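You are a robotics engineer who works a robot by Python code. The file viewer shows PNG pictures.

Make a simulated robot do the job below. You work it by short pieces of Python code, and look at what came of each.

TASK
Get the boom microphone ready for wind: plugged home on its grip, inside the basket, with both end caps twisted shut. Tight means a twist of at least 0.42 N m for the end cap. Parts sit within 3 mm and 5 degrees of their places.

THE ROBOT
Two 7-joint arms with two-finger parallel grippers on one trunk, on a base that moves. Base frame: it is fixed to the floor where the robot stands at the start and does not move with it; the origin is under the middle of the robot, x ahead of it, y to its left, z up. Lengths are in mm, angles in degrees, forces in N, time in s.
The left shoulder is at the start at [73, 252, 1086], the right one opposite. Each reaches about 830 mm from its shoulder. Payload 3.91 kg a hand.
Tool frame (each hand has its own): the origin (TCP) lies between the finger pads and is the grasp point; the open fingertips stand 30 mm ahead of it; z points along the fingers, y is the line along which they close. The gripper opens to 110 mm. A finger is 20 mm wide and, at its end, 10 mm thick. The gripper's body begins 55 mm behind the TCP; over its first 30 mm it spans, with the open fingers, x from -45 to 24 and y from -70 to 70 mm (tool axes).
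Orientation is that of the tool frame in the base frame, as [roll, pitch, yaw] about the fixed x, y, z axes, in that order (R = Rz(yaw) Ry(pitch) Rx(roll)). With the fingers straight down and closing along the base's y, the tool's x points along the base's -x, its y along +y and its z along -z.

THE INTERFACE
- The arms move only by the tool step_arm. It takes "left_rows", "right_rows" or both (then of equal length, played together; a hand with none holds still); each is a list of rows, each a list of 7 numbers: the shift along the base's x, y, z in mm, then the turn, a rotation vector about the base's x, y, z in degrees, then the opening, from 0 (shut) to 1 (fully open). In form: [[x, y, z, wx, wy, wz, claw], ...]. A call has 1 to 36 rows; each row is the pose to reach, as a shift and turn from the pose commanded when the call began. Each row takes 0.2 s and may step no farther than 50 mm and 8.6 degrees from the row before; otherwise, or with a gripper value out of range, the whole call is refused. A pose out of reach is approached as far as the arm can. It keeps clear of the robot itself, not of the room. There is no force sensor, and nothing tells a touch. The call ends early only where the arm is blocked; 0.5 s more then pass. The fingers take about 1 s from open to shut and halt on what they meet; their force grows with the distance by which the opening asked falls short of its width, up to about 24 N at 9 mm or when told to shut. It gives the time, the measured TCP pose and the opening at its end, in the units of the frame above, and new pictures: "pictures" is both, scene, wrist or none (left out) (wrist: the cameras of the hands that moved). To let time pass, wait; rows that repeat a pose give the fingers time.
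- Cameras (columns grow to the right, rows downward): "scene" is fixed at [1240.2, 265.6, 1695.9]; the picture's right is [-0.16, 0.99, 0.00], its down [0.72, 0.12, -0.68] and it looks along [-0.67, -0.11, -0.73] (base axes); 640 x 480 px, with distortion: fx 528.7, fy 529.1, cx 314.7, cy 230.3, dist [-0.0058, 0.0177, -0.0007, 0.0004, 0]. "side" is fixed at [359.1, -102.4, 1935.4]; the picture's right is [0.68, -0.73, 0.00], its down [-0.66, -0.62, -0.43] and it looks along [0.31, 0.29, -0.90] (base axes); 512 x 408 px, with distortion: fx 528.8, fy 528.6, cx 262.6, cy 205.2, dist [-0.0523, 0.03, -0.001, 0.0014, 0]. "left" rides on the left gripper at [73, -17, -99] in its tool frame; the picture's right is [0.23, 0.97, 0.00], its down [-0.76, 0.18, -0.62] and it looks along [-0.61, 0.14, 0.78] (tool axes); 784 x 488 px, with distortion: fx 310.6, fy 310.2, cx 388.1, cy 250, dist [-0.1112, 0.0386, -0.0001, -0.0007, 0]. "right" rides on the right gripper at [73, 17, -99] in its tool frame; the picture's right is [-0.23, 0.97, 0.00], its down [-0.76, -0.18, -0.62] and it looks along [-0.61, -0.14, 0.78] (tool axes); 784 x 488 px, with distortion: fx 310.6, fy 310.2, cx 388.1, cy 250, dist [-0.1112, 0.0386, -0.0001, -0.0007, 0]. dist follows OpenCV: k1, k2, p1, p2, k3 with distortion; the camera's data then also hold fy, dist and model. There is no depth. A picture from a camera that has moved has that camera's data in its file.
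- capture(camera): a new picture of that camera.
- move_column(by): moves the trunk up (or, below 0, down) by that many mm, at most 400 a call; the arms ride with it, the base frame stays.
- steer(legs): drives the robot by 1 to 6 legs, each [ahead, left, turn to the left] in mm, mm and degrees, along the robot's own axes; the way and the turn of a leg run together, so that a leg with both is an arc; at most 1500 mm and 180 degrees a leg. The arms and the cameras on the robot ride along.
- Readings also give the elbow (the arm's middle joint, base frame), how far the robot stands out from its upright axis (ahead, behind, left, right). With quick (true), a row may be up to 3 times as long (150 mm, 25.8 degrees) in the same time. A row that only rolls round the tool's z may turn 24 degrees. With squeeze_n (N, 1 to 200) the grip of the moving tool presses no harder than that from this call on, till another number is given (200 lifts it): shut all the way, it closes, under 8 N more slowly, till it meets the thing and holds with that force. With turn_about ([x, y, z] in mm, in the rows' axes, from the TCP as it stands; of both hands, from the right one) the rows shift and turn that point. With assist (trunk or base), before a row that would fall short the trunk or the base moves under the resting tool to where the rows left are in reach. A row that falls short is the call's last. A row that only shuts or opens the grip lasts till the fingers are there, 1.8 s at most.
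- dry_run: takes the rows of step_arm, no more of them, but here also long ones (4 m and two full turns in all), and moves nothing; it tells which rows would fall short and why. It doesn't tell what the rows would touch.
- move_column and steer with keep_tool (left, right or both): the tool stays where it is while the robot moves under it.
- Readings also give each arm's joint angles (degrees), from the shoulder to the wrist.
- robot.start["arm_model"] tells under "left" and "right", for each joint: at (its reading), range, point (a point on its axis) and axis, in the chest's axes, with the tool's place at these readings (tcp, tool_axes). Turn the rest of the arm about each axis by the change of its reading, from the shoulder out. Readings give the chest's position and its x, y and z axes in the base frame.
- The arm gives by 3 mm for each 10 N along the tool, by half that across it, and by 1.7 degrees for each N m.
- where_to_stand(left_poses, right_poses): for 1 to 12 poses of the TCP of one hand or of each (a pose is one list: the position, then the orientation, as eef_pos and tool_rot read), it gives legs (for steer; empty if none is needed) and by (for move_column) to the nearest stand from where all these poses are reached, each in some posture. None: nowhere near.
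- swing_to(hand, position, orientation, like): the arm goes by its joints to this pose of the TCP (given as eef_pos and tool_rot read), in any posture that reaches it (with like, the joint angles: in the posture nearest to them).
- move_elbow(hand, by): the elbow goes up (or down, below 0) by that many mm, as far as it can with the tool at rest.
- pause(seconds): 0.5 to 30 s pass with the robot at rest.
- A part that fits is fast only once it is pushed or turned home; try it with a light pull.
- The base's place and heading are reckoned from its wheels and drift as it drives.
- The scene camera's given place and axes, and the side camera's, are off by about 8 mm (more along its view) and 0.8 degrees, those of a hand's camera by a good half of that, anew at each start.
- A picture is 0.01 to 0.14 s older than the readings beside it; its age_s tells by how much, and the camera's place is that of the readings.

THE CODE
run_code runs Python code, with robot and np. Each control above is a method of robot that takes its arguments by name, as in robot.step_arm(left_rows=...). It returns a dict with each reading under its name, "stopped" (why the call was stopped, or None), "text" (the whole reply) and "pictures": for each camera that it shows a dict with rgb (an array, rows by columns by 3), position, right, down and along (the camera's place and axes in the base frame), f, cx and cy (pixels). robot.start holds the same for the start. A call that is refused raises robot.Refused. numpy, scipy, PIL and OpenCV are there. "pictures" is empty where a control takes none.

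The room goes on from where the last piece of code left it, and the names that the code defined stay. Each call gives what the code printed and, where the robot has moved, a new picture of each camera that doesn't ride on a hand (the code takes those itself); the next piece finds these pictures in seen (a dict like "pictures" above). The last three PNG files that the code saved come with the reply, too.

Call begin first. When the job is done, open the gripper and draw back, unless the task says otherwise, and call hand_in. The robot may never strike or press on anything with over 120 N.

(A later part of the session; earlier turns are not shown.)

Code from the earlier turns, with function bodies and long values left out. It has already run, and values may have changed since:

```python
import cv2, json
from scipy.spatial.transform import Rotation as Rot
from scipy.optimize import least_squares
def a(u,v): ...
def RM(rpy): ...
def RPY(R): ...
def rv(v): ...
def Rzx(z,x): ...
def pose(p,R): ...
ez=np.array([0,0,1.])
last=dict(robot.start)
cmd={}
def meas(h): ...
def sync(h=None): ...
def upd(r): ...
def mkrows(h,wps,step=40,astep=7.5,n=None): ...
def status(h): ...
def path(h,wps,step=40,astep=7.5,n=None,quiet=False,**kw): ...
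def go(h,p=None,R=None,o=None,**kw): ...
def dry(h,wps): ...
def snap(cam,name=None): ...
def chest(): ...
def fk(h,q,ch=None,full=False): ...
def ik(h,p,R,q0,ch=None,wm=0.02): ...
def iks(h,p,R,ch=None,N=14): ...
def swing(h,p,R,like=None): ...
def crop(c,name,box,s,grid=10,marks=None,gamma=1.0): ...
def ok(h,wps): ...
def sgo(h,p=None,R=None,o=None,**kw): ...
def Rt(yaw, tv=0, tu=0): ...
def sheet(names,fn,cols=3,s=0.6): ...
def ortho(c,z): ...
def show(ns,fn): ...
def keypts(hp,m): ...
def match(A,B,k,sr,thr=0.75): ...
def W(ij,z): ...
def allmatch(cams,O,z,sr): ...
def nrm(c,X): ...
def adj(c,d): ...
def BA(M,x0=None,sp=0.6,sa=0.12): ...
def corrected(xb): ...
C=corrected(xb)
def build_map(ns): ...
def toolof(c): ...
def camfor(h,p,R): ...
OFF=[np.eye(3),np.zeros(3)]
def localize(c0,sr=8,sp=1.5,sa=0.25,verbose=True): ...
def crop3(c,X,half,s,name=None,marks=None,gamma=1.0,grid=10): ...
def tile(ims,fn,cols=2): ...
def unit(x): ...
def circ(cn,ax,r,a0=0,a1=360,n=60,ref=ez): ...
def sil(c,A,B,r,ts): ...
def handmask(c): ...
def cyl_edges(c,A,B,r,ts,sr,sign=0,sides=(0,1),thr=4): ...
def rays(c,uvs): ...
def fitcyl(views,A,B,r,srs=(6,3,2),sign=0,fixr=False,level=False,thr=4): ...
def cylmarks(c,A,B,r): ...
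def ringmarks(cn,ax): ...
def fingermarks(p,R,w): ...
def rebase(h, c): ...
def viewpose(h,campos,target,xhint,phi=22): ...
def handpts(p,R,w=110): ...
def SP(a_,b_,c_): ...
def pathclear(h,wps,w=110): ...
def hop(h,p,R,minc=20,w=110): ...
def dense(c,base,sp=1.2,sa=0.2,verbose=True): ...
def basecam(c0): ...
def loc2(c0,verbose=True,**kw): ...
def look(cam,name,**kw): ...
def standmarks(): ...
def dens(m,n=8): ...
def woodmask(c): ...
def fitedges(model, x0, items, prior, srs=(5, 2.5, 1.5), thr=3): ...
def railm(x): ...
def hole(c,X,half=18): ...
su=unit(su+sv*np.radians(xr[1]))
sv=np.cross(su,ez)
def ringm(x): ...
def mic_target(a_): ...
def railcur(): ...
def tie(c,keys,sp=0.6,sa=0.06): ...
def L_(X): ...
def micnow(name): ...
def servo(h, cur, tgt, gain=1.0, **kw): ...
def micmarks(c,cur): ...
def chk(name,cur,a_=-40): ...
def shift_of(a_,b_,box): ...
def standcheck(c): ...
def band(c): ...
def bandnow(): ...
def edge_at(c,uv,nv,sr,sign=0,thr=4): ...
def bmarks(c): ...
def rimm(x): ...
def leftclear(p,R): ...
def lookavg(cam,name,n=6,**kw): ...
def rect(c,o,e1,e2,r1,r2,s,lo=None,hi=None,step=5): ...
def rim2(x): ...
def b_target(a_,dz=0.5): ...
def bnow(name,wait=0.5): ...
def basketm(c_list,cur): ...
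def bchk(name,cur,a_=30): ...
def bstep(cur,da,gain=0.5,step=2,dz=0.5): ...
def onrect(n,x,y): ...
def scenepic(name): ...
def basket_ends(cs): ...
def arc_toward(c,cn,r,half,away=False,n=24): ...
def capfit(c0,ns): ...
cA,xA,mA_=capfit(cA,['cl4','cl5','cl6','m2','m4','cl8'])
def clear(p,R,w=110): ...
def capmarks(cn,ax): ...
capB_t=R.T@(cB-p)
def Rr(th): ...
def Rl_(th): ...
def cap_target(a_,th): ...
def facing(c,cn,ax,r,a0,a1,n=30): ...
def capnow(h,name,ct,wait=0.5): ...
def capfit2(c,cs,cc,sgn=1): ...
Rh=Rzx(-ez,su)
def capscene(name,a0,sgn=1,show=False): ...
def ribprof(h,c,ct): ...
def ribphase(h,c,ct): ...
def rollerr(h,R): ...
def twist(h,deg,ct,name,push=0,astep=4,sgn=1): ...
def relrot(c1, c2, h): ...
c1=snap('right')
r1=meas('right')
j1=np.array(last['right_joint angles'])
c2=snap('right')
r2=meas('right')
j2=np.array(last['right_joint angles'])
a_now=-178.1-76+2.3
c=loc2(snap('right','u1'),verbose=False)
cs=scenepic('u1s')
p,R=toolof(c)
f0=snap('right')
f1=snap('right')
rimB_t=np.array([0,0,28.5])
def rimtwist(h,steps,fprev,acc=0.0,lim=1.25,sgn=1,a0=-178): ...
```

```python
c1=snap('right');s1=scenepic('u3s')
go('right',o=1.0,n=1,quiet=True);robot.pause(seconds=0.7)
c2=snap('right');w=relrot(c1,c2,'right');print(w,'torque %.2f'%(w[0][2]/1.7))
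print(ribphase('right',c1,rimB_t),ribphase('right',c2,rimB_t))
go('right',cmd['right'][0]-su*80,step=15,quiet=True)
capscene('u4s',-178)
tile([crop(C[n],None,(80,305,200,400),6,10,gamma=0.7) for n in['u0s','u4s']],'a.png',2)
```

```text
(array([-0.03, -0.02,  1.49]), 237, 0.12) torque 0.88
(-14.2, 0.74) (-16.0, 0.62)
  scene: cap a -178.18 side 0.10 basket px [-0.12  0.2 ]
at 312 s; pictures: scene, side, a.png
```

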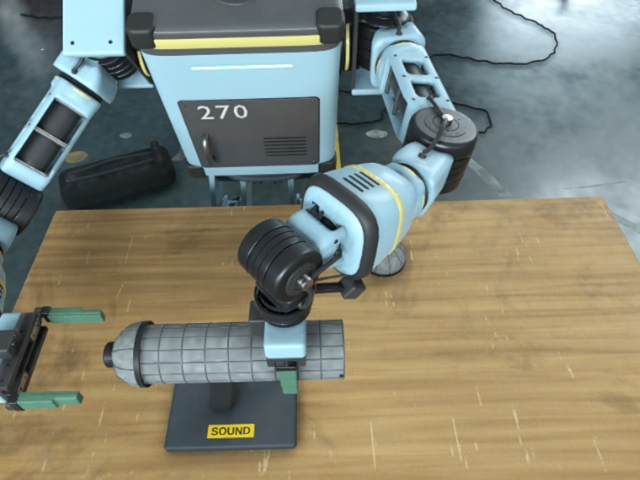

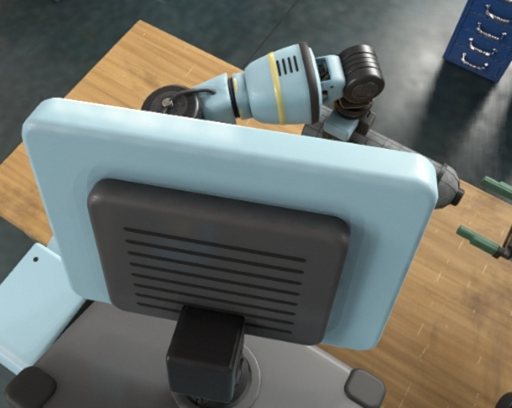

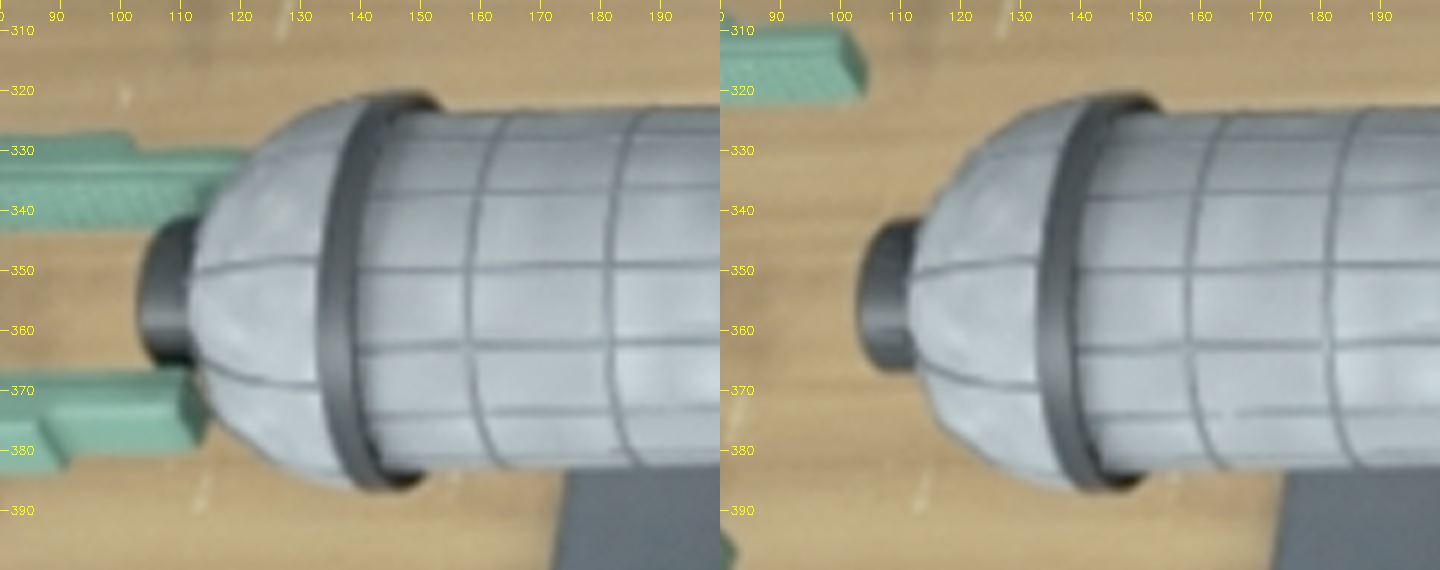

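```python
go('left',cmd['left'][0]+su*1.5,quiet=True)
go('left',o=0.78,n=1,quiet=True);go('left',o=1.0,n=1,quiet=True);robot.pause(seconds=0.5);c=look('left','h4');rebase('left',c)
p0=cmd['left'][0];path('left',[(p0+[0,0,95],Rh),(p0+[0,0,100]+su*190-sv*120,Rh)],step=30,quiet=True)
capscene('u5s',-178)
go('right',cmd['right'][0]+su*32.5,o=0.45,step=10,quiet=True);robot.pause(seconds=0.5);print(L_(meas('right')[0]+OFF[1]))
go('right',o=0.34,n=1,quiet=True);go('right',o=0.0,n=1);robot.pause(seconds=0.4);capscene('u6s',-178)
go('right',cmd['right'][0]-su*3,step=1,quiet=True);robot.pause(seconds=0.6);capscene('u7s',-178);r1=meas('right')
go('right',o=0.6,n=1,quiet=True);robot.pause(seconds=0.6);print('spring-back',L_(meas('right')[0])-L_(r1[0]));capscene('u8s',-178)
go('right',cmd['right'][0]-su*50,o=1.0,step=15,quiet=True);
```

```text
dense n 8850 ncc 0.92 shift [-1.59 -1.63 -0.35] [-0.04  0.04  0.15] sd [0.18 0.41 0.37 0.05 0.04 0.03]
   tool [ 883.01  169.63 1059.46] -cmd [ 0.1  -0.42  0.66] [ 0.41  0.01 -0.16]
  scene: cap a -177.92 side -0.01 basket px [0.09 0.14]
[-252.76    0.69    1.8 ]
right pos [ 929.9  -93.8 1057.1] err [-1.88  0.85 -0.54] roterr [ 0.32 -0.1   0.16] w 32.7 j [68.6, 32.2, -36.6, 60.7, 136.5, -79.1, -82.4]
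Traceback (most recent call last):
  File "code82", line 7, in <module>
    go('right',o=0.34,n=1,quiet=True);go('right',o=0.0,n=1);robot.pause(seconds=0.4);capscene('u6s',-178)
                                                            ~~~~~~~~~~~^^^^^^^^^^^^^
Refused: 0.4 is not a number from 0.5 to 30
at 320 s; pictures: scene, side
```

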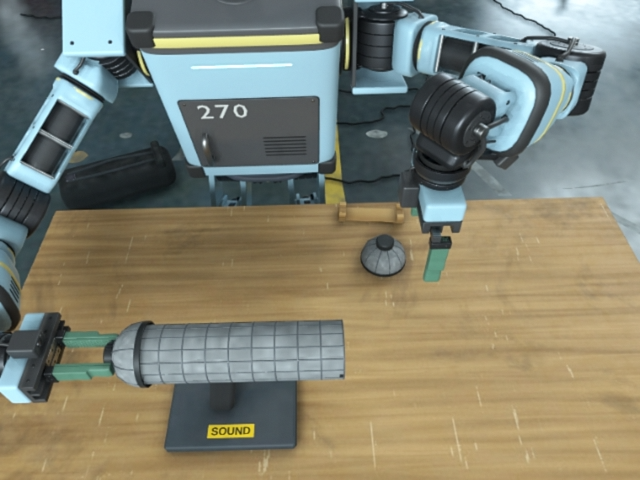

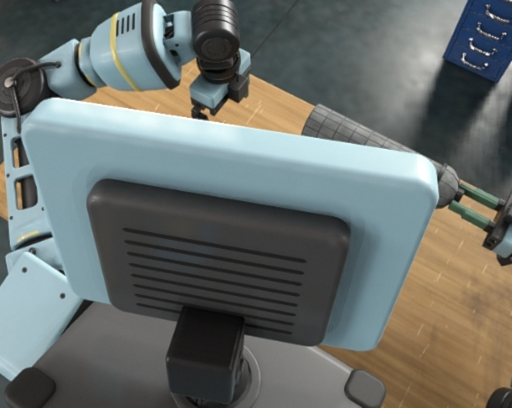

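```python
robot.pause(seconds=0.5);capscene('u6s',-178)
go('right',cmd['right'][0]-su*3,step=1,quiet=True);robot.pause(seconds=0.6);capscene('u7s',-178);snap('right');r1=meas('right')
go('right',o=0.6,n=1,quiet=True);robot.pause(seconds=0.6);snap('right');print('spring-back',L_(meas('right')[0])-L_(r1[0]));capscene('u8s',-178)
go('right',cmd['right'][0]-su*50,o=1.0,step=15,quiet=True)
gA=cA+[0,0,76]
for yaw in(0,-45,-90):
    print(yaw,ok('left',[(gA+[0,0,90],Rt(yaw)),(gA,Rt(yaw))]))
```

```text
scene: cap a -177.92 side 0.26 basket px [0.12 0.24]
  scene: cap a -178.03 side 0.21 basket px [0.05 0.19]
spring-back [-3.49  0.18 -2.5 ]
  scene: cap a -177.96 side 0.20 basket px [0.07 0.21]
0 True
-45 True
-90 True
at 324 s; pictures: scene, side
```

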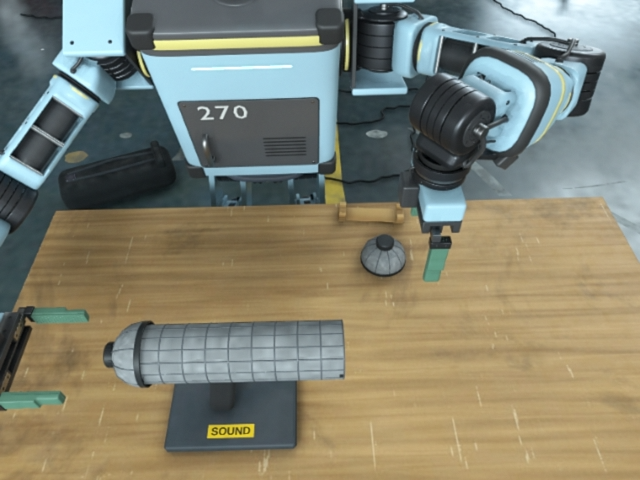

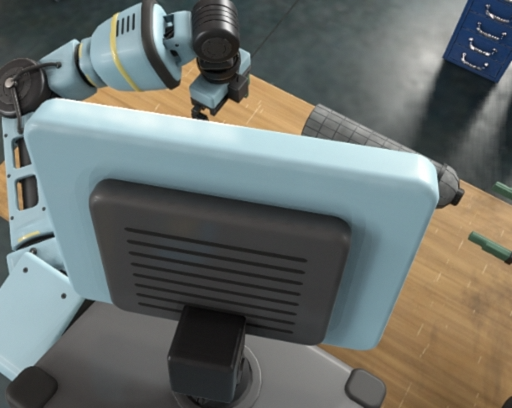

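```python
Rca=Rt(-70)
wps=[(gA+[30,10,130],Rca),(gA+[0,0,70],Rca)]
if ok('left',wps): path('left',wps,step=30)
robot.pause(seconds=0.5);c=look('left','a0');rebase('left',c)
go('left',gA+[0,0,25],Rca,0.5,step=15,quiet=True);robot.pause(seconds=0.5);c=look('left','a1')
p,R=toolof(c)
crop(c,'l.png',(200,40,580,340),3,20,marks=fingermarks(p,R,last['left_gripper_width'])+capmarks(cA,ez));
```

```text
left pos [ 558.2  284.7 1023.4] err [-1.52  0.27 -1.35] roterr [-0.17 -0.1  -0.27] w 109.9 j [108.2, 66.5, -89.1, 144.1, 90.6, -90.3, 7.7]
  dense n 18756 ncc 0.82 shift [-0.39 -0.63  0.73] [-0.   -0.    0.04] sd [0.12 0.17 0.08 0.03 0.02 0.01]
   tool [ 560.14  285.88 1022.6 ] -cmd [ 0.43  1.44 -2.15] [-0.1  -0.08 -0.29]
  dense n 12278 ncc 0.77 shift [-2.24  0.47  0.25] [ 0.04 -0.04  0.05] sd [0.14 0.23 0.08 0.05 0.02 0.02]
   tool [558.36 283.22 980.44] -cmd [-1.35 -1.22  0.69] [-0.14 -0.05  0.15]
at 329 s; pictures: scene, side, l.png
```

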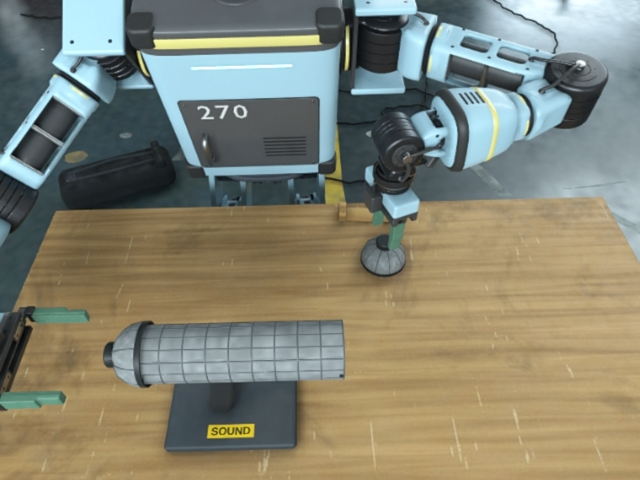

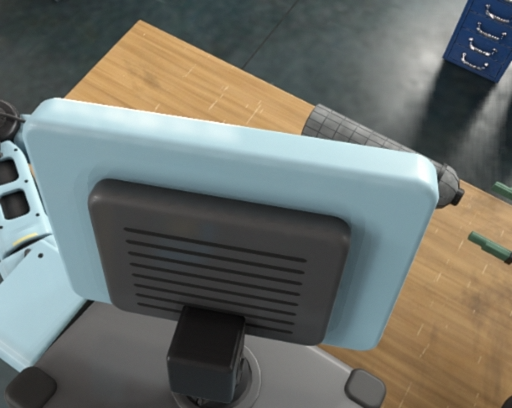

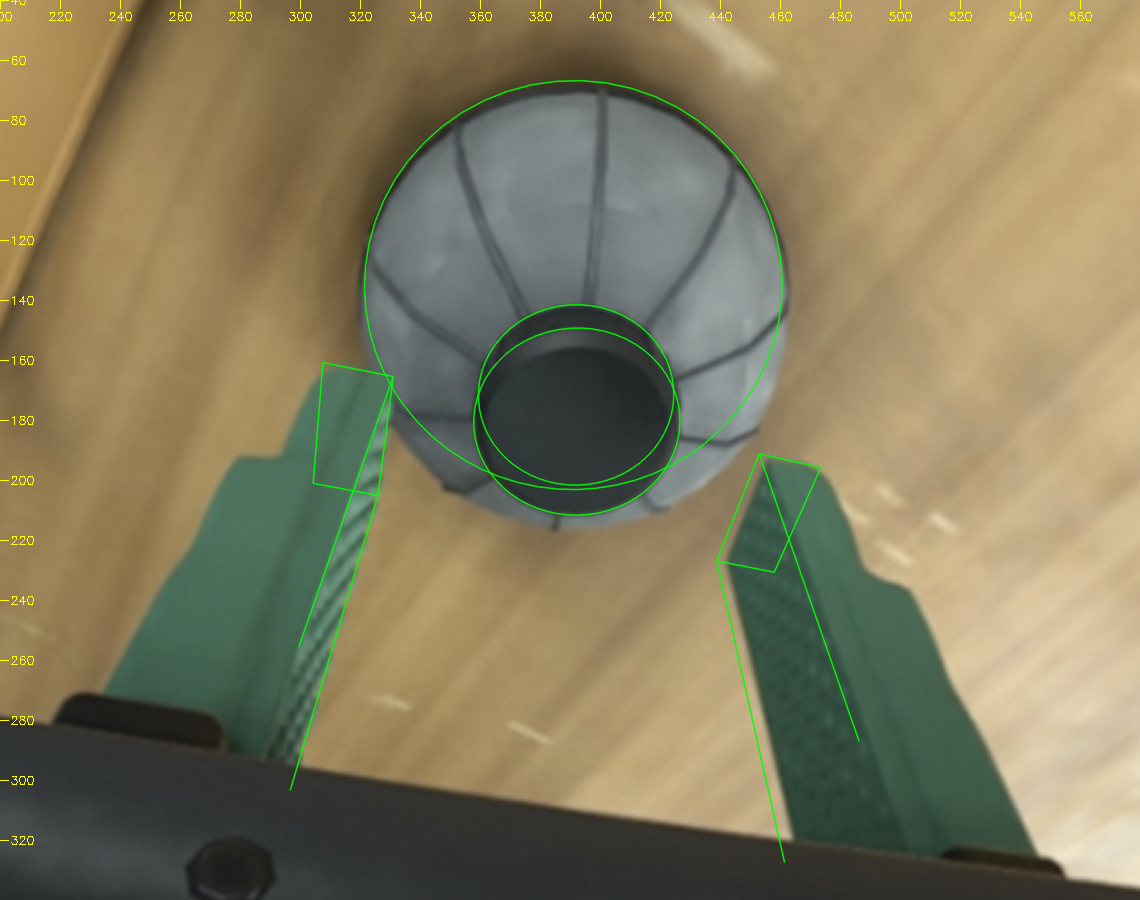

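```python
gA2=gA-Rca[:,1]*0.5
cur=toolof(c);e=gA2-cur[0];go('left',np.array([cmd['left'][0][0]+e[0]*.7,cmd['left'][0][1]+e[1]*.7,gA[2]]),step=8,quiet=True);robot.pause(seconds=0.5);c=look('left','a2')
e=toolof(c)[0]-gA2;print('err',e)
for k in range(4):
    if np.abs(e).max()<0.7: break
    servo('left',toolof(c),(gA2,Rca),0.6,quiet=True);robot.pause(seconds=0.5);c=look('left','a2');e=toolof(c)[0]-gA2;print('err',e)
go('left',o=0.34,n=1,quiet=True);go('left',o=0.0,n=1);robot.pause(seconds=0.5);c=look('left','a3')
p,R=toolof(c);capA_t=R.T@(cA-p);print(capA_t)
go('left',cmd['left'][0]+[8,0,40],step=12);robot.pause(seconds=0.5);c4=look('left','a4');p4,R4=toolof(c4)
tile([crop(c,None,(220,20,540,320),2,20,marks=capmarks(cA,ez)),crop(c4,None,(220,20,540,320),2,20,marks=capmarks(p4+R4@capA_t,-R4[:,2]))],'l.png')
```

```text
dense n 9573 ncc 0.72 shift [-1.07 -0.99 -0.36] [0.05 0.01 0.01] sd [0.17 0.27 0.1  0.07 0.03 0.03]
   tool [558.81 284.3  956.  ] -cmd [-1.55 -0.8   1.25] [-0.17 -0.09  0.14]
err [-0.48  0.13  1.25]
  dense n 9554 ncc 0.70 shift [-1.   -0.75 -1.84] [ 0.08 -0.01  0.04] sd [0.18 0.28 0.11 0.07 0.03 0.03]
   tool [559.83 284.4  955.06] -cmd [-0.82 -0.62  1.06] [-0.25 -0.11  0.25]
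err [0.54 0.23 0.31]
left pos [558.  282.9 955.2] err [-2.65 -2.13  1.2 ] roterr [-0.27 -0.16  0.12] w 32.9 j [100.1, 65.5, -96.5, 142.6, 76.9, -84.1, 8.5]
  dense n 10160 ncc 0.71 shift [-1.04 -0.83 -1.76] [ 0.11 -0.    0.04] sd [0.19 0.28 0.11 0.07 0.04 0.03]
   tool [559.81 284.33 955.19] -cmd [-0.84 -0.7   1.19] [-0.24 -0.06  0.25]
[ 0.31  0.06 76.44]
left pos [565.9 283.  995.9] err [-2.75 -2.03  1.9 ] roterr [-0.27 -0.16  0.12] w 32.9 j [104.6, 65.4, -91.8, 142.5, 85.1, -87.9, 7.9]
  dense n 15836 ncc 0.81 shift [-1.09  0.4   0.81] [0.04 0.08 0.  ] sd [0.14 0.18 0.07 0.03 0.02 0.02]
   tool [566.84 284.49 995.18] -cmd [-1.81 -0.53  1.18] [-0.21 -0.12  0.23]
at 335 s; pictures: scene, side, l.png
```

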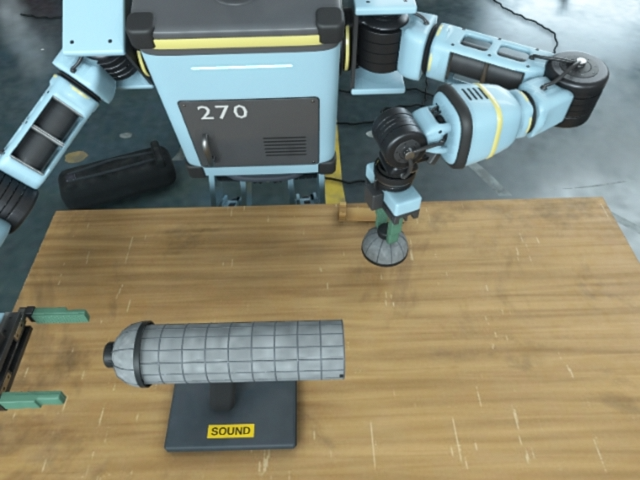

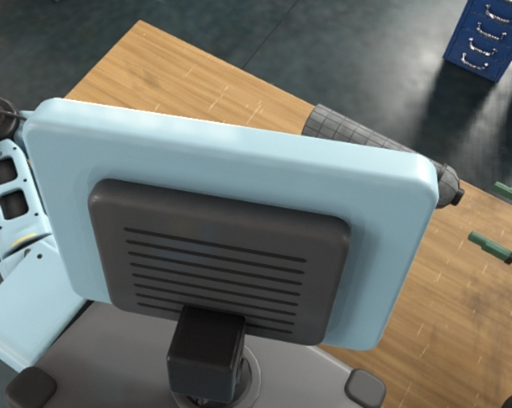

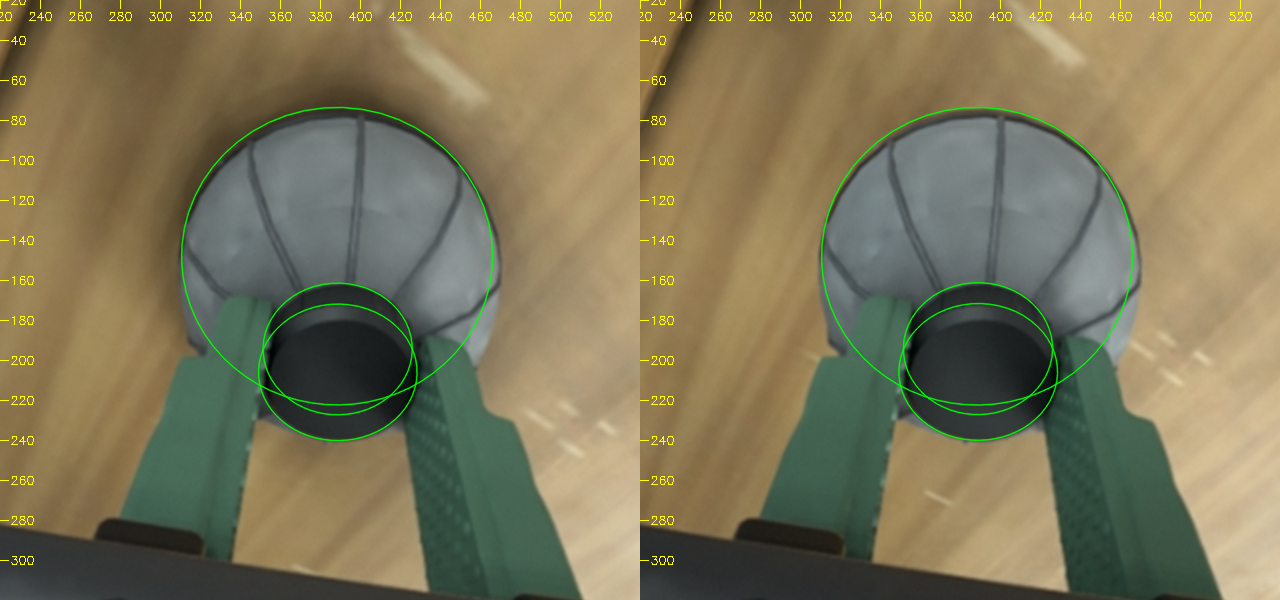

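```python
capA_t=np.array([0.2,0.6,76.4]);rebase('left',c4)
wps=[(np.array([650,380,1070.]),Rca),(SP(230,-150,30),Rl_(160))]
if ok('left',wps): path('left',wps,step=30,astep=6)
for th in(60,-45):
    if not sgo('left',SP(230,-150,30),Rl_(th)): break
TH=-45
def capA_target(a_,th): return SP(a_,0,-0.3)-Rl_(th)@capA_t
wps=[(capA_target(140,TH),Rl_(TH)),(capA_target(103,TH),Rl_(TH))]
if abs(Rot.from_matrix(cmd['left'][1].T@Rl_(TH)).magnitude())<0.01 and ok('left',wps): path('left',wps,step=25)
curL=capnow('left','v0',capA_t)
```

```text
left pos [ 696.5  354.3 1084.4] err [-0.36 -1.01 -0.8 ] roterr [-0.03 -0.01 -0.08] w 32.9 j [57.3, 67.9, -45.5, 92.9, 163.9, -72.6, -73.3]
left pos [ 696.5  353.1 1085.6] err [-0.36 -2.21  0.4 ] roterr [-0.   -0.    0.12] w 32.9 j [41.4, 55.8, -16.6, 93.3, 146.7, -78.6, 41.2]
left pos [ 696.5  353.  1085.1] err [-0.36 -2.31 -0.1 ] roterr [0.28 0.05 0.1 ] w 32.9 j [43.1, 58.2, -20.5, 93.4, 149.4, -77.2, 144.0]
left pos [ 853.7  330.1 1054.8] err [-0.06 -2.25  0.47] roterr [ 0.19 -0.27 -0.04] w 32.9 j [71.7, 32.0, -32.9, 50.7, 134.5, -89.6, 138.8]
v0 cap [102.46   2.74  -0.91] tilt -0.09 -0.13 q7 138.8 w 32.9
at 349 s; pictures: scene, side
```

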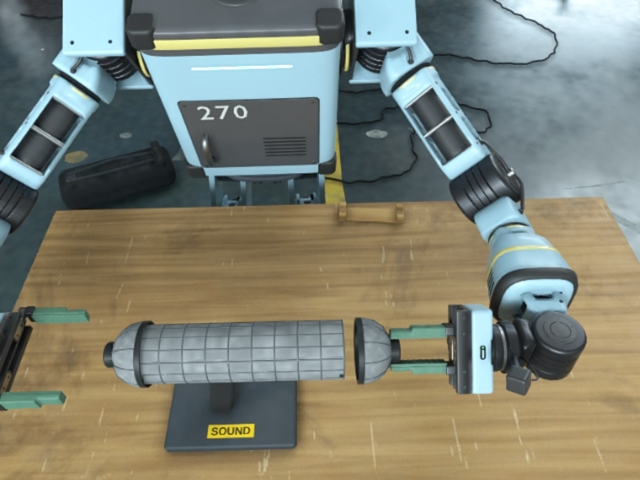

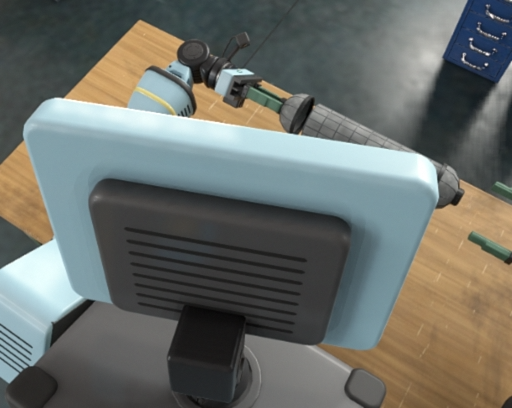

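```python
BEXT=[-238,165]
robot.pause(seconds=0.5);snap('right');cmd['right']=(meas('right')[0]+OFF[1],meas('right')[1])
pv,Rv=viewpose('right',SP(45,-220,65),SP(85,0,0),-sv-ez,24);print(L_(pv),clear(pv,Rv))
wps=[(SP(-305,-150,50),cmd['right'][1]),(SP(-200,-150,70),Rv),(pv,Rv)];print(pathclear('right',wps),len(mkrows('right',wps)))
if pathclear('right',wps).min()>20 and ok('right',wps): path('right',wps)
servo('left',curL,(capA_target(92,TH),Rl_(TH)),0.85,step=4,quiet=True)
curL=capnow('left','v1',capA_t);c=look('right','v1r');cs=scenepic('v1s');x=capfit2(c,cs,curL[0]+curL[1]@capA_t,-1)
```

```text
[ 51.27 -94.6   54.69] [21, 86, 178]
[21 79 70] 23
right pos [ 780.8  188.3 1106.6] err [-2.47 -1.04 -3.29] roterr [-0.12 -0.13  0.07] w 109.8 j [91.5, -2.5, -71.0, 100.0, 25.5, -98.7, 79.2]
v1 cap [93.47 -0.31 -0.92] tilt -0.08 -0.14 q7 140.1 w 32.9
  dense n 3320 ncc 0.95 shift [-0.74  0.08 -0.1 ] [-0.11 -0.04  0.04] sd [0.4  0.56 0.39 0.09 0.06 0.03]
   tool [ 782.45  189.78 1107.15] -cmd [-0.82  0.44 -2.74] [-0.18  0.01 -0.03]
fit [-0.33  0.18  0.51  0.6   0.22] [(29, 0.23, 0.29), (8, 0.03, 0.12), (8, 0.36, 0.36), (20, 0.05, 0.19), (20, -0.05, 0.29), (30, -0.2, 0.2), (8, 0.18, 0.18), (8, 0.12, 0.12), (20, 0.14, 0.14), (19, -0.17, 0.17)]
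cap [93.15 -0.13 -0.41] basket [0.6  0.22]
at 356 s; pictures: scene, side, a.png
```

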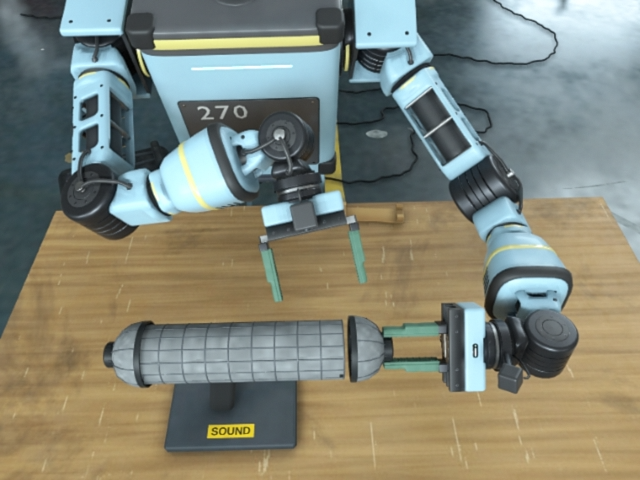

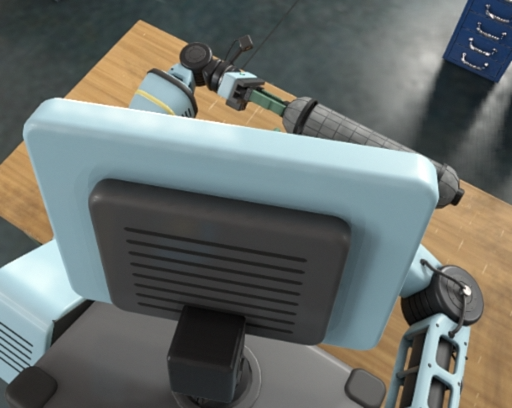

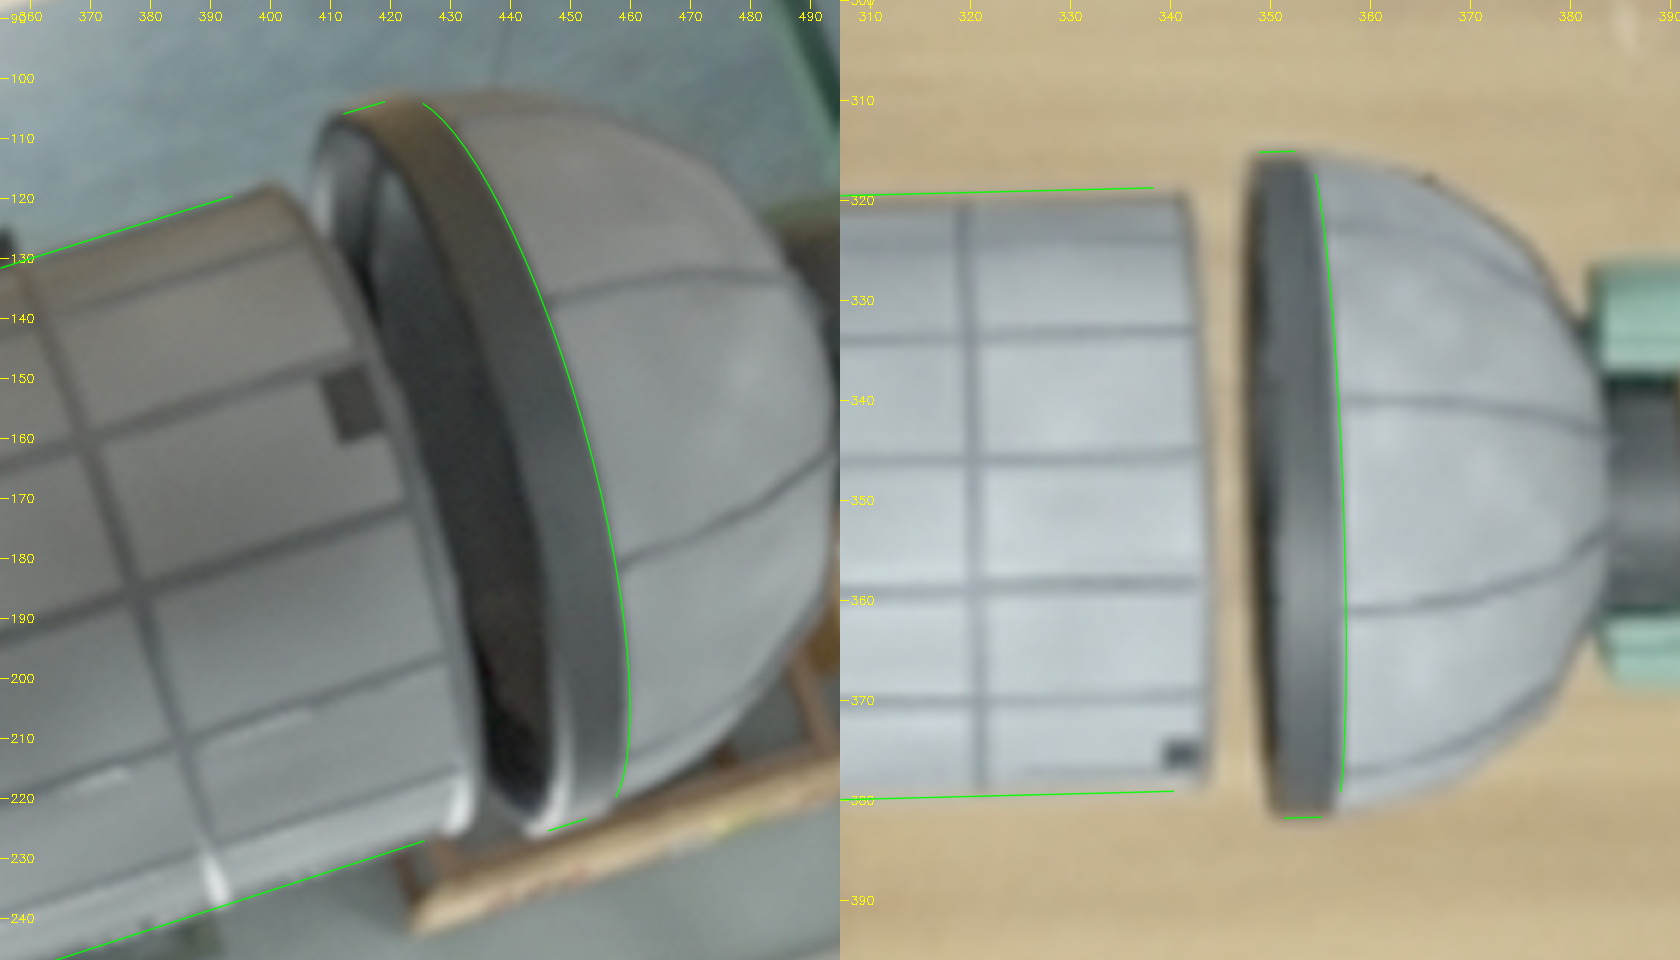

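```python
go('left',cmd['left'][0]+sv*0.6+ez*0.5-su*5,step=1.5,quiet=True);curL=capnow('left','v2',capA_t)
e=np.array([0.6,0.22])-(L_(curL[0]+curL[1]@capA_t)[1:]+[0.18,0.51]);print(e)
a_exp=93.4-5
for i,da in enumerate([4,3,2.5,2,2]):
    go('left',cmd['left'][0]-su*da+(sv*e[0]+ez*e[1])*(0.5 if i==0 else 0),step=1.2,quiet=True);a_exp-=da
    curL=capnow('left','v3',capA_t);a_now=L_(curL[0]+curL[1]@capA_t)[0];capscene('v3s',a_now,-1);print('  lag %.2f'%(a_now-a_exp))
    if a_now-a_exp>2.0: break
c=snap('right','v3r')
tile([crop(C['v3s'],None,(300,305,400,395),7,10,gamma=0.7),crop(c,None,(350,95,490,221),5,20,gamma=0.6)],'a.png',2)
print(ribphase('left',C['v3'],capA_t),rollerr('left',curL[1]))
```

```text
v2 cap [88.4   0.59 -0.  ] tilt -0.10 -0.19 q7 140.4 w 32.9
[-0.17 -0.29]
v3 cap [85.53  0.68 -0.56] tilt -0.10 -0.10 q7 140.5 w 32.9
  scene: cap a 85.02 side 0.49 basket px [0.12 0.27]
  lag 1.13
v3 cap [82.39  0.28 -0.53] tilt -0.13 -0.17 q7 140.7 w 32.9
  scene: cap a 81.75 side 0.48 basket px [0.11 0.28]
  lag 0.99
v3 cap [79.78  0.68 -0.43] tilt -0.08 -0.14 q7 140.8 w 32.9
  scene: cap a 79.42 side 0.61 basket px [0.1  0.19]
  lag 0.88
v3 cap [78.23  0.75 -0.19] tilt -0.07 -0.14 q7 140.9 w 32.9
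  scene: cap a 77.69 side 0.45 basket px [0.33 0.19]
  lag 1.33
v3 cap [77.88  0.72 -0.11] tilt -0.06 -0.19 q7 141.0 w 32.9
  scene: cap a 77.38 side 0.45 basket px [0.07 0.25]
  lag 2.98
(-4.8, 0.17) -0.2706569989838792
at 364 s; pictures: scene, side, a.png
```

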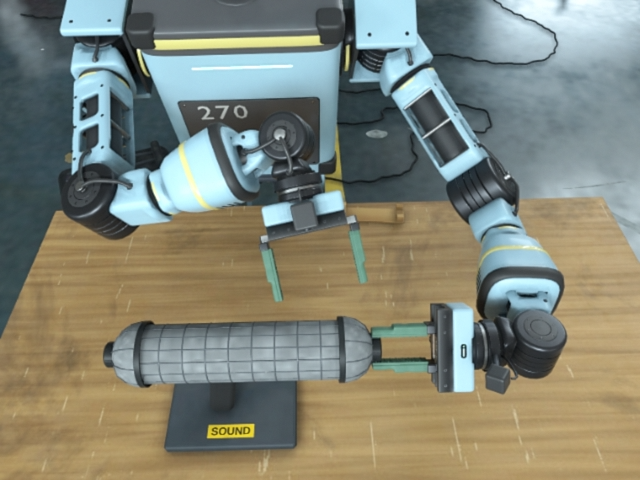

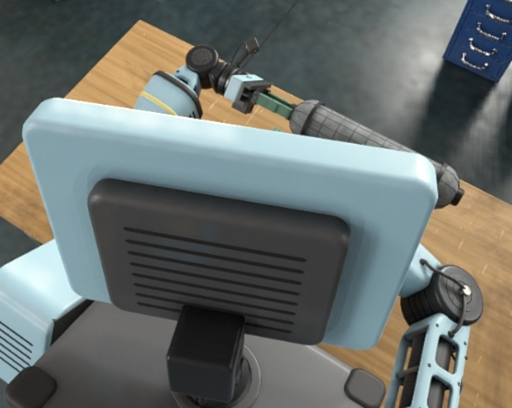

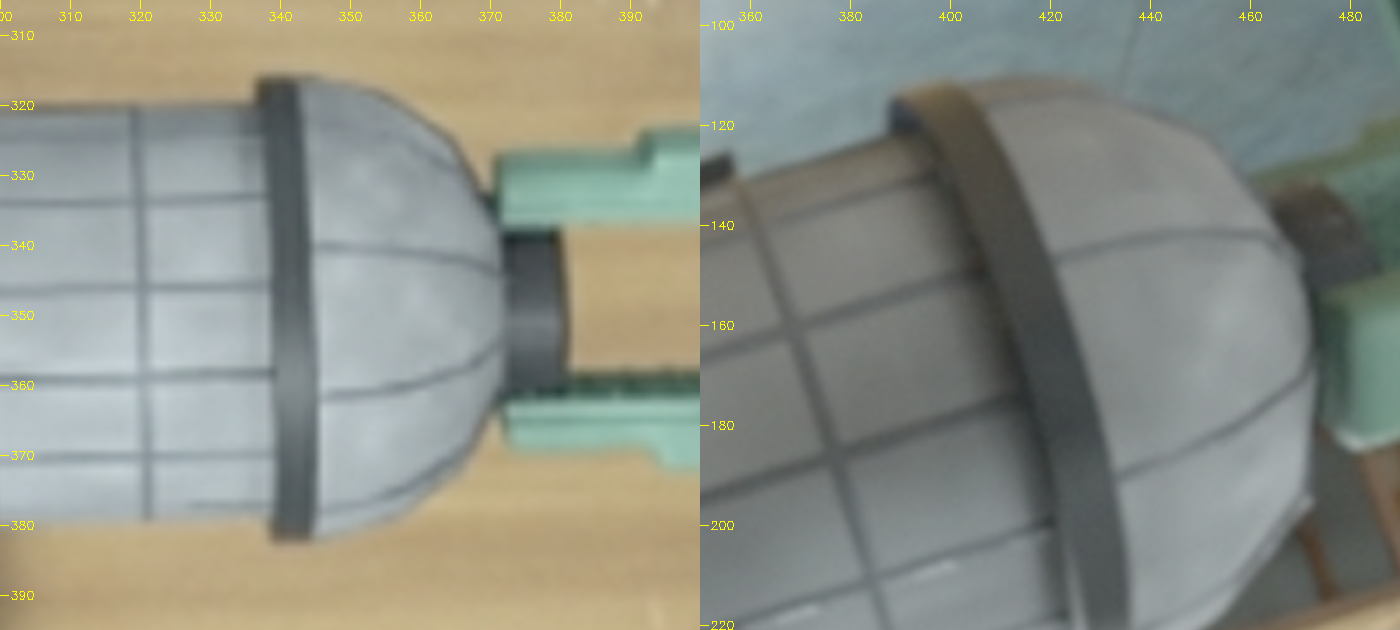

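```python
ph0=ribphase('left',C['v3'],capA_t)[0];tw=0
for k,d in enumerate([15,15,12,8,6,6,6,6,8,8,8,8]):
    curL=twist('left',d,capA_t,'w%d'%k,astep=3,sgn=-1);tw+=d;print('  total',tw)
    if abs(ribphase('left',C['w%d'%k],capA_t)[0]-ph0)>3: break
```

```text
w0 cap [77.82  0.36  0.05] tilt 0.05 -0.17 q7 127.1 w 32.9
  rib (-5.0, 0.22) roll err vis -0.37 read -0.35
  scene: cap a 77.22 side 0.32 basket px [0.06 0.19]
  total 15
w1 cap [77.48  0.13 -0.15] tilt 0.08 0.26 q7 112.2 w 32.9
  rib (-5.2, 0.28) roll err vis -0.26 read -0.14
  scene: cap a 77.07 side 0.34 basket px [0.09 0.1 ]
  total 30
w2 cap [76.72 -0.3  -0.16] tilt -0.15 0.28 q7 101.1 w 32.9
  rib (-5.5, 0.39) roll err vis -0.65 read -0.74
  scene: cap a 76.88 side -0.49 basket px [ 0.07 -1.12]
  total 42
w3 cap [77.38 -0.98  0.41] tilt -0.08 0.36 q7 93.7 w 32.9
  rib (-5.7, 0.49) roll err vis -0.75 read -0.75
  scene: cap a 76.74 side -0.64 basket px [ 0.1  -1.27]
  total 50
w4 cap [76.9  -0.54  0.41] tilt -0.25 0.49 q7 87.9 w 32.9
  rib (-5.8, 0.58) roll err vis -0.86 read -0.85
  scene: cap a 76.70 side -0.65 basket px [ 0.08 -1.28]
  total 56
w5 cap [76.61 -0.5  -0.6 ] tilt -0.22 0.30 q7 82.1 w 32.7
  rib (-10.0, 0.65) roll err vis -0.73 read -0.55
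  scene: cap a 76.67 side -0.72 basket px [ 0.09 -1.27]
  total 62
at 373 s; pictures: scene, side
```

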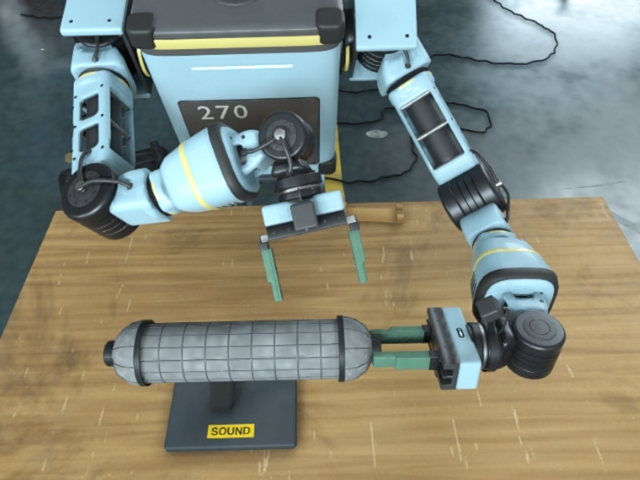

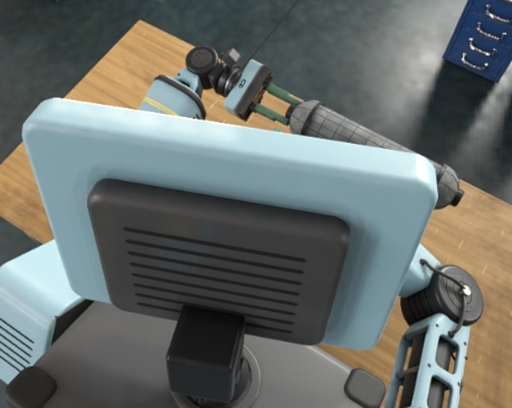

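```python
c1=snap('left');go('left',o=0.42,n=1,quiet=True);robot.pause(seconds=0.6);c2=snap('left');print(relrot(c1,c2,'left'))
go('left',o=1.0,n=1,quiet=True);robot.pause(seconds=0.5);c=look('left','x0');cur=toolof(c);print(L_(cur[0]))
Rrim=cur[1];Rrim=Rzx(-su,cur[1][:,0]);prim=SP(106.3,0.2,0.0)-Rrim@np.array([0,0.6,0])
servo('left',cur,(prim,Rrim),step=10,quiet=True);robot.pause(seconds=0.5);c=look('left','x1');cur=toolof(c);print(L_(cur[0]),L_(prim))
for k in range(3):
    if np.abs(cur[0]-prim).max()<0.9: break
    servo('left',cur,(prim,Rrim),0.6,quiet=True);robot.pause(seconds=0.5);c=look('left','x1');cur=toolof(c);print(L_(cur[0]))
cs=scenepic('x1s')
crop(cs,'a.png',(290,295,430,405),8,10,gamma=0.7,marks=fingermarks(*cur,110));
```

```text
(array([0.01, 0.02, 0.5 ]), 297, 0.07)
  dense n 8101 ncc 0.94 shift [ 0.04 -0.04 -0.02] [-0.08  0.16 -0.24] sd [0.26 0.33 0.2  0.04 0.04 0.03]
   tool [ 860.09  304.98 1054.85] -cmd [ 3.33 -0.08 -0.21] [-0.2   0.2  -0.32]
[151.34   1.63  -0.35]
  dense n 6426 ncc 0.95 shift [ 0.43 -0.03 -0.28] [-0.1   0.13 -0.2 ] sd [0.34 0.6  0.51 0.06 0.06 0.06]
   tool [ 866.97  260.28 1055.1 ] -cmd [ 3.01 -0.31 -0.48] [-0.44  0.03 -0.13]
[106.13   0.42  -0.1 ] [106.3    0.77   0.17]
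at 378 s; pictures: scene, side, a.png
```

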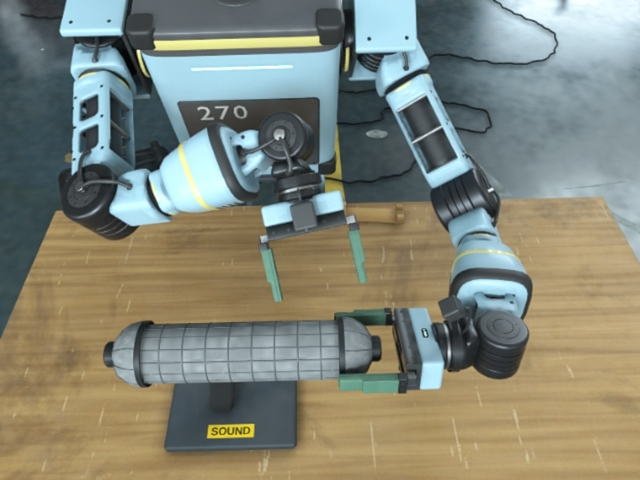

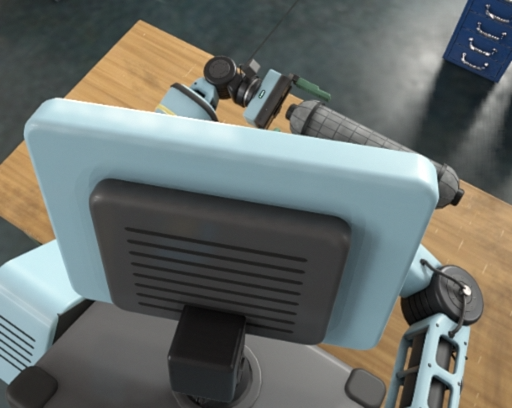

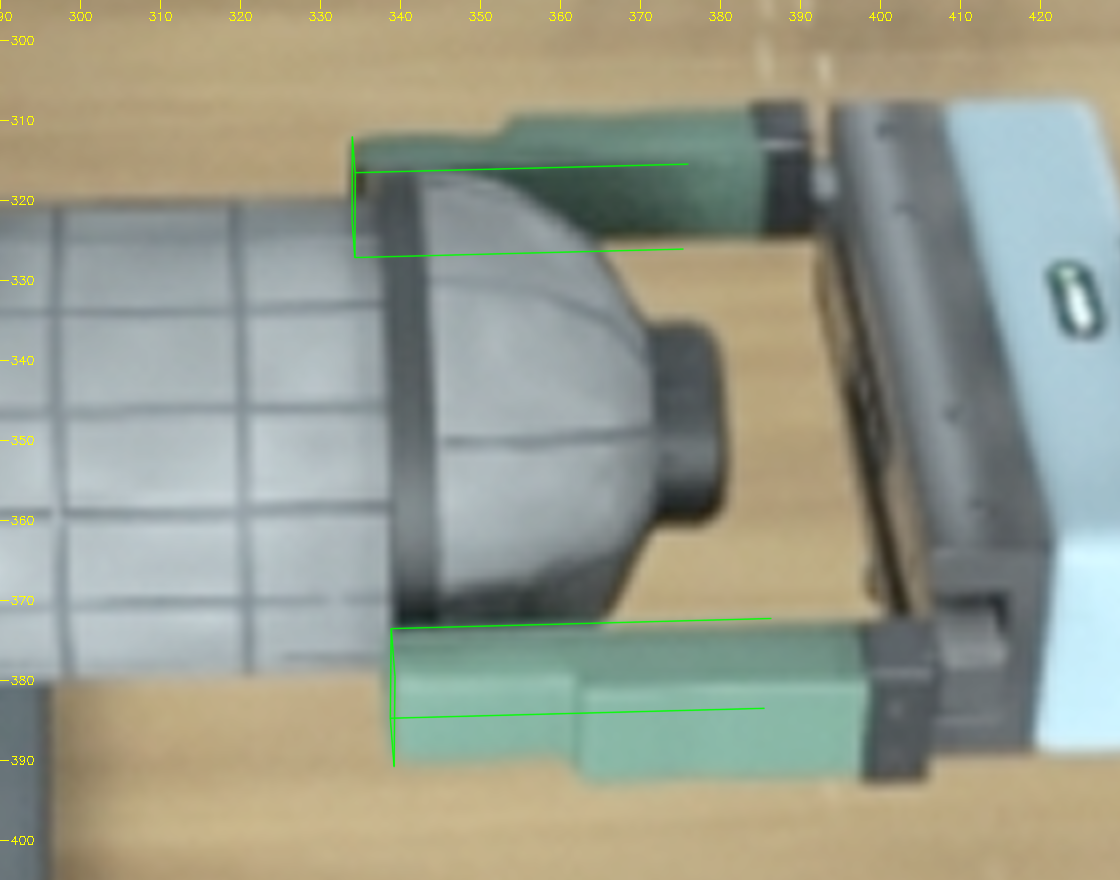

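```python
f0=snap('left')
go('left',o=0.84,n=1,quiet=True);go('left',o=0.0,n=1);robot.pause(seconds=0.5)
f1=snap('left');print('on closing',relrot(f0,f1,'left'))
print(ribphase('left',f1,rimB_t),rollerr('left',meas('left')[1]))
fp,acc=rimtwist('left',[2,2,1.5,1.5,1.5,1.5],f1,-relrot(f0,f1,'left')[0][2])
capscene('x2s',76.7,-1);
```

```text
left pos [ 863.5  258.5 1054.9] err [-0.46 -2.09 -0.68] roterr [ 0.02 -0.05  0.12] w 87.4 j [66.4, 25.9, -26.8, 61.3, 125.7, -81.9, 83.6]
on closing (array([-0.03, -0.28,  0.09]), 273, 0.07)
(-11.5, 0.69) 0.05269290625675949
step 2 turned 1.69 lag 0.21 (res 0.12 ) read -0.35 rib (-11.7, 0.72) w 87.4
step 2 turned 1.59 lag 0.62 (res 0.07 ) read -0.75 rib (-12.5, 0.73) w 87.3
step 1.5 turned 1.40 lag 0.72 (res 0.09 ) read -0.85 rib (-13.7, 0.78) w 86.7
step 1.5 turned 1.59 lag 0.63 (res 0.11 ) read -0.95 rib (-13.8, 0.8) w 86.7
step 1.5 turned 1.44 lag 0.69 (res 0.1 ) read -0.75 rib (-13.8, 0.8) w 86.7
step 1.5 turned 1.32 lag 0.87 (res 0.09 ) read -0.95 rib (-13.8, 0.83) w 86.7
  scene: cap a 76.74 side -0.58 basket px [ 0.1  -1.25]
at 387 s; pictures: scene, side
```

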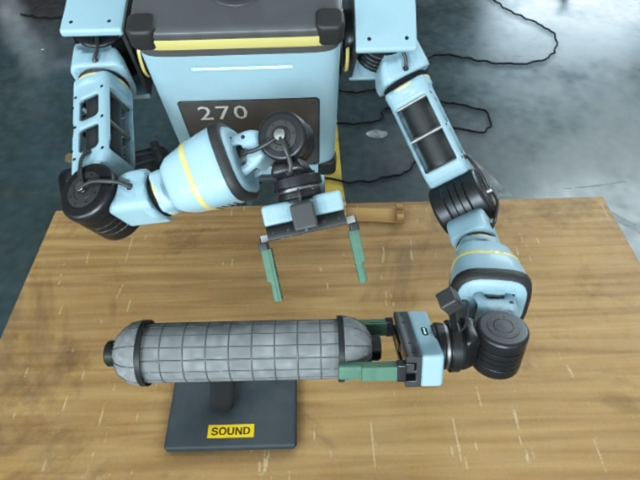

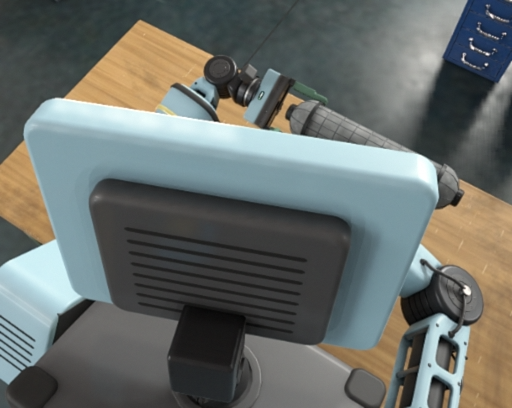

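```python
fp,acc=rimtwist('left',[1.5]*8,fp,acc)
capscene('x3s',76.7,-1);
```

```text
step 1.5 turned 1.50 lag 0.88 (res 0.11 ) read -0.75 rib (-13.8, 0.85) w 86.7
step 1.5 turned 1.28 lag 1.10 (res 0.27 ) read -1.35 rib (-15.0, 0.83) w 86.6
step 1.5 turned 0.88 lag 1.72 (res 0.08 ) read -1.85 rib (-15.8, 0.84) w 86.7
  scene: cap a 76.72 side -0.79 basket px [ 0.13 -1.41]
at 391 s; pictures: scene, side
```

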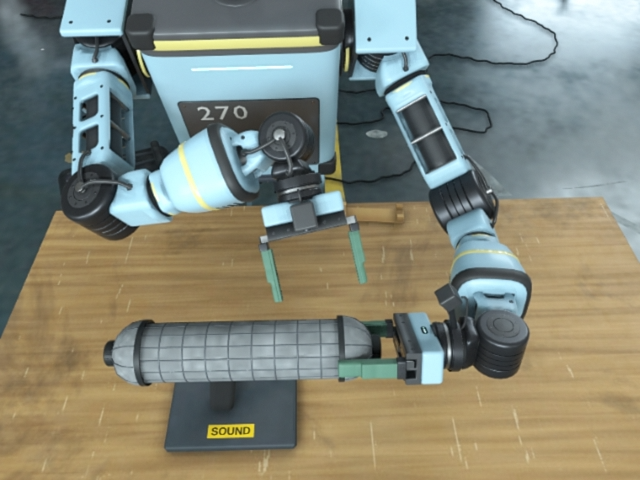

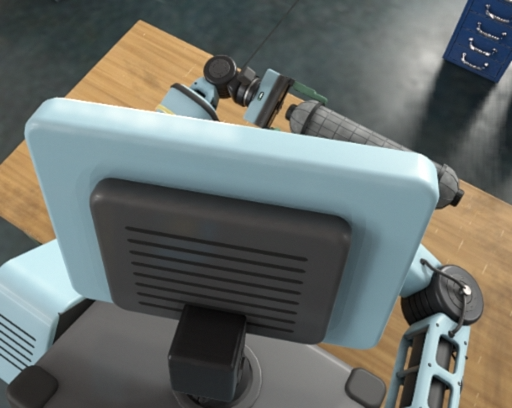

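```python
c1=snap('left')
go('left',o=1.0,n=1,quiet=True);robot.pause(seconds=0.7)
c2=snap('left');w=relrot(c1,c2,'left');print(w,'torque %.2f'%(w[0][2]/1.7))
go('left',cmd['left'][0]+su*110,step=15,quiet=True);robot.pause(seconds=1)
capscene('y0s',76.7,1*-1);capscene('y1s',-178,1);standcheck(C['y1s'])
c=look('right','y0r')
tile([crop(C['y1s'],None,(90,300,400,400),4,20,gamma=0.7),crop(c,None,(190,70,500,270),4,20,gamma=0.6)],'a.png',1)
```

```text
(array([-0.01,  0.05,  1.47]), 230, 0.12) torque 0.86
  scene: cap a 76.71 side 0.32 basket px [0.12 0.02]
  scene: cap a -177.90 side -0.18 basket px [0.12 0.03]
{'label': ([-0.2199999988079071, -0.019999999552965164], 0.993), 'plate': ([-0.17000000178813934, -0.14000000059604645], 0.967)}
  dense n 3321 ncc 0.95 shift [-0.74  0.14 -0.04] [-0.11 -0.04  0.03] sd [0.4  0.55 0.39 0.09 0.05 0.03]
   tool [ 782.44  189.83 1107.19] -cmd [-0.83  0.49 -2.7 ] [-0.18  0.02 -0.03]
at 396 s; pictures: scene, side, a.png
```

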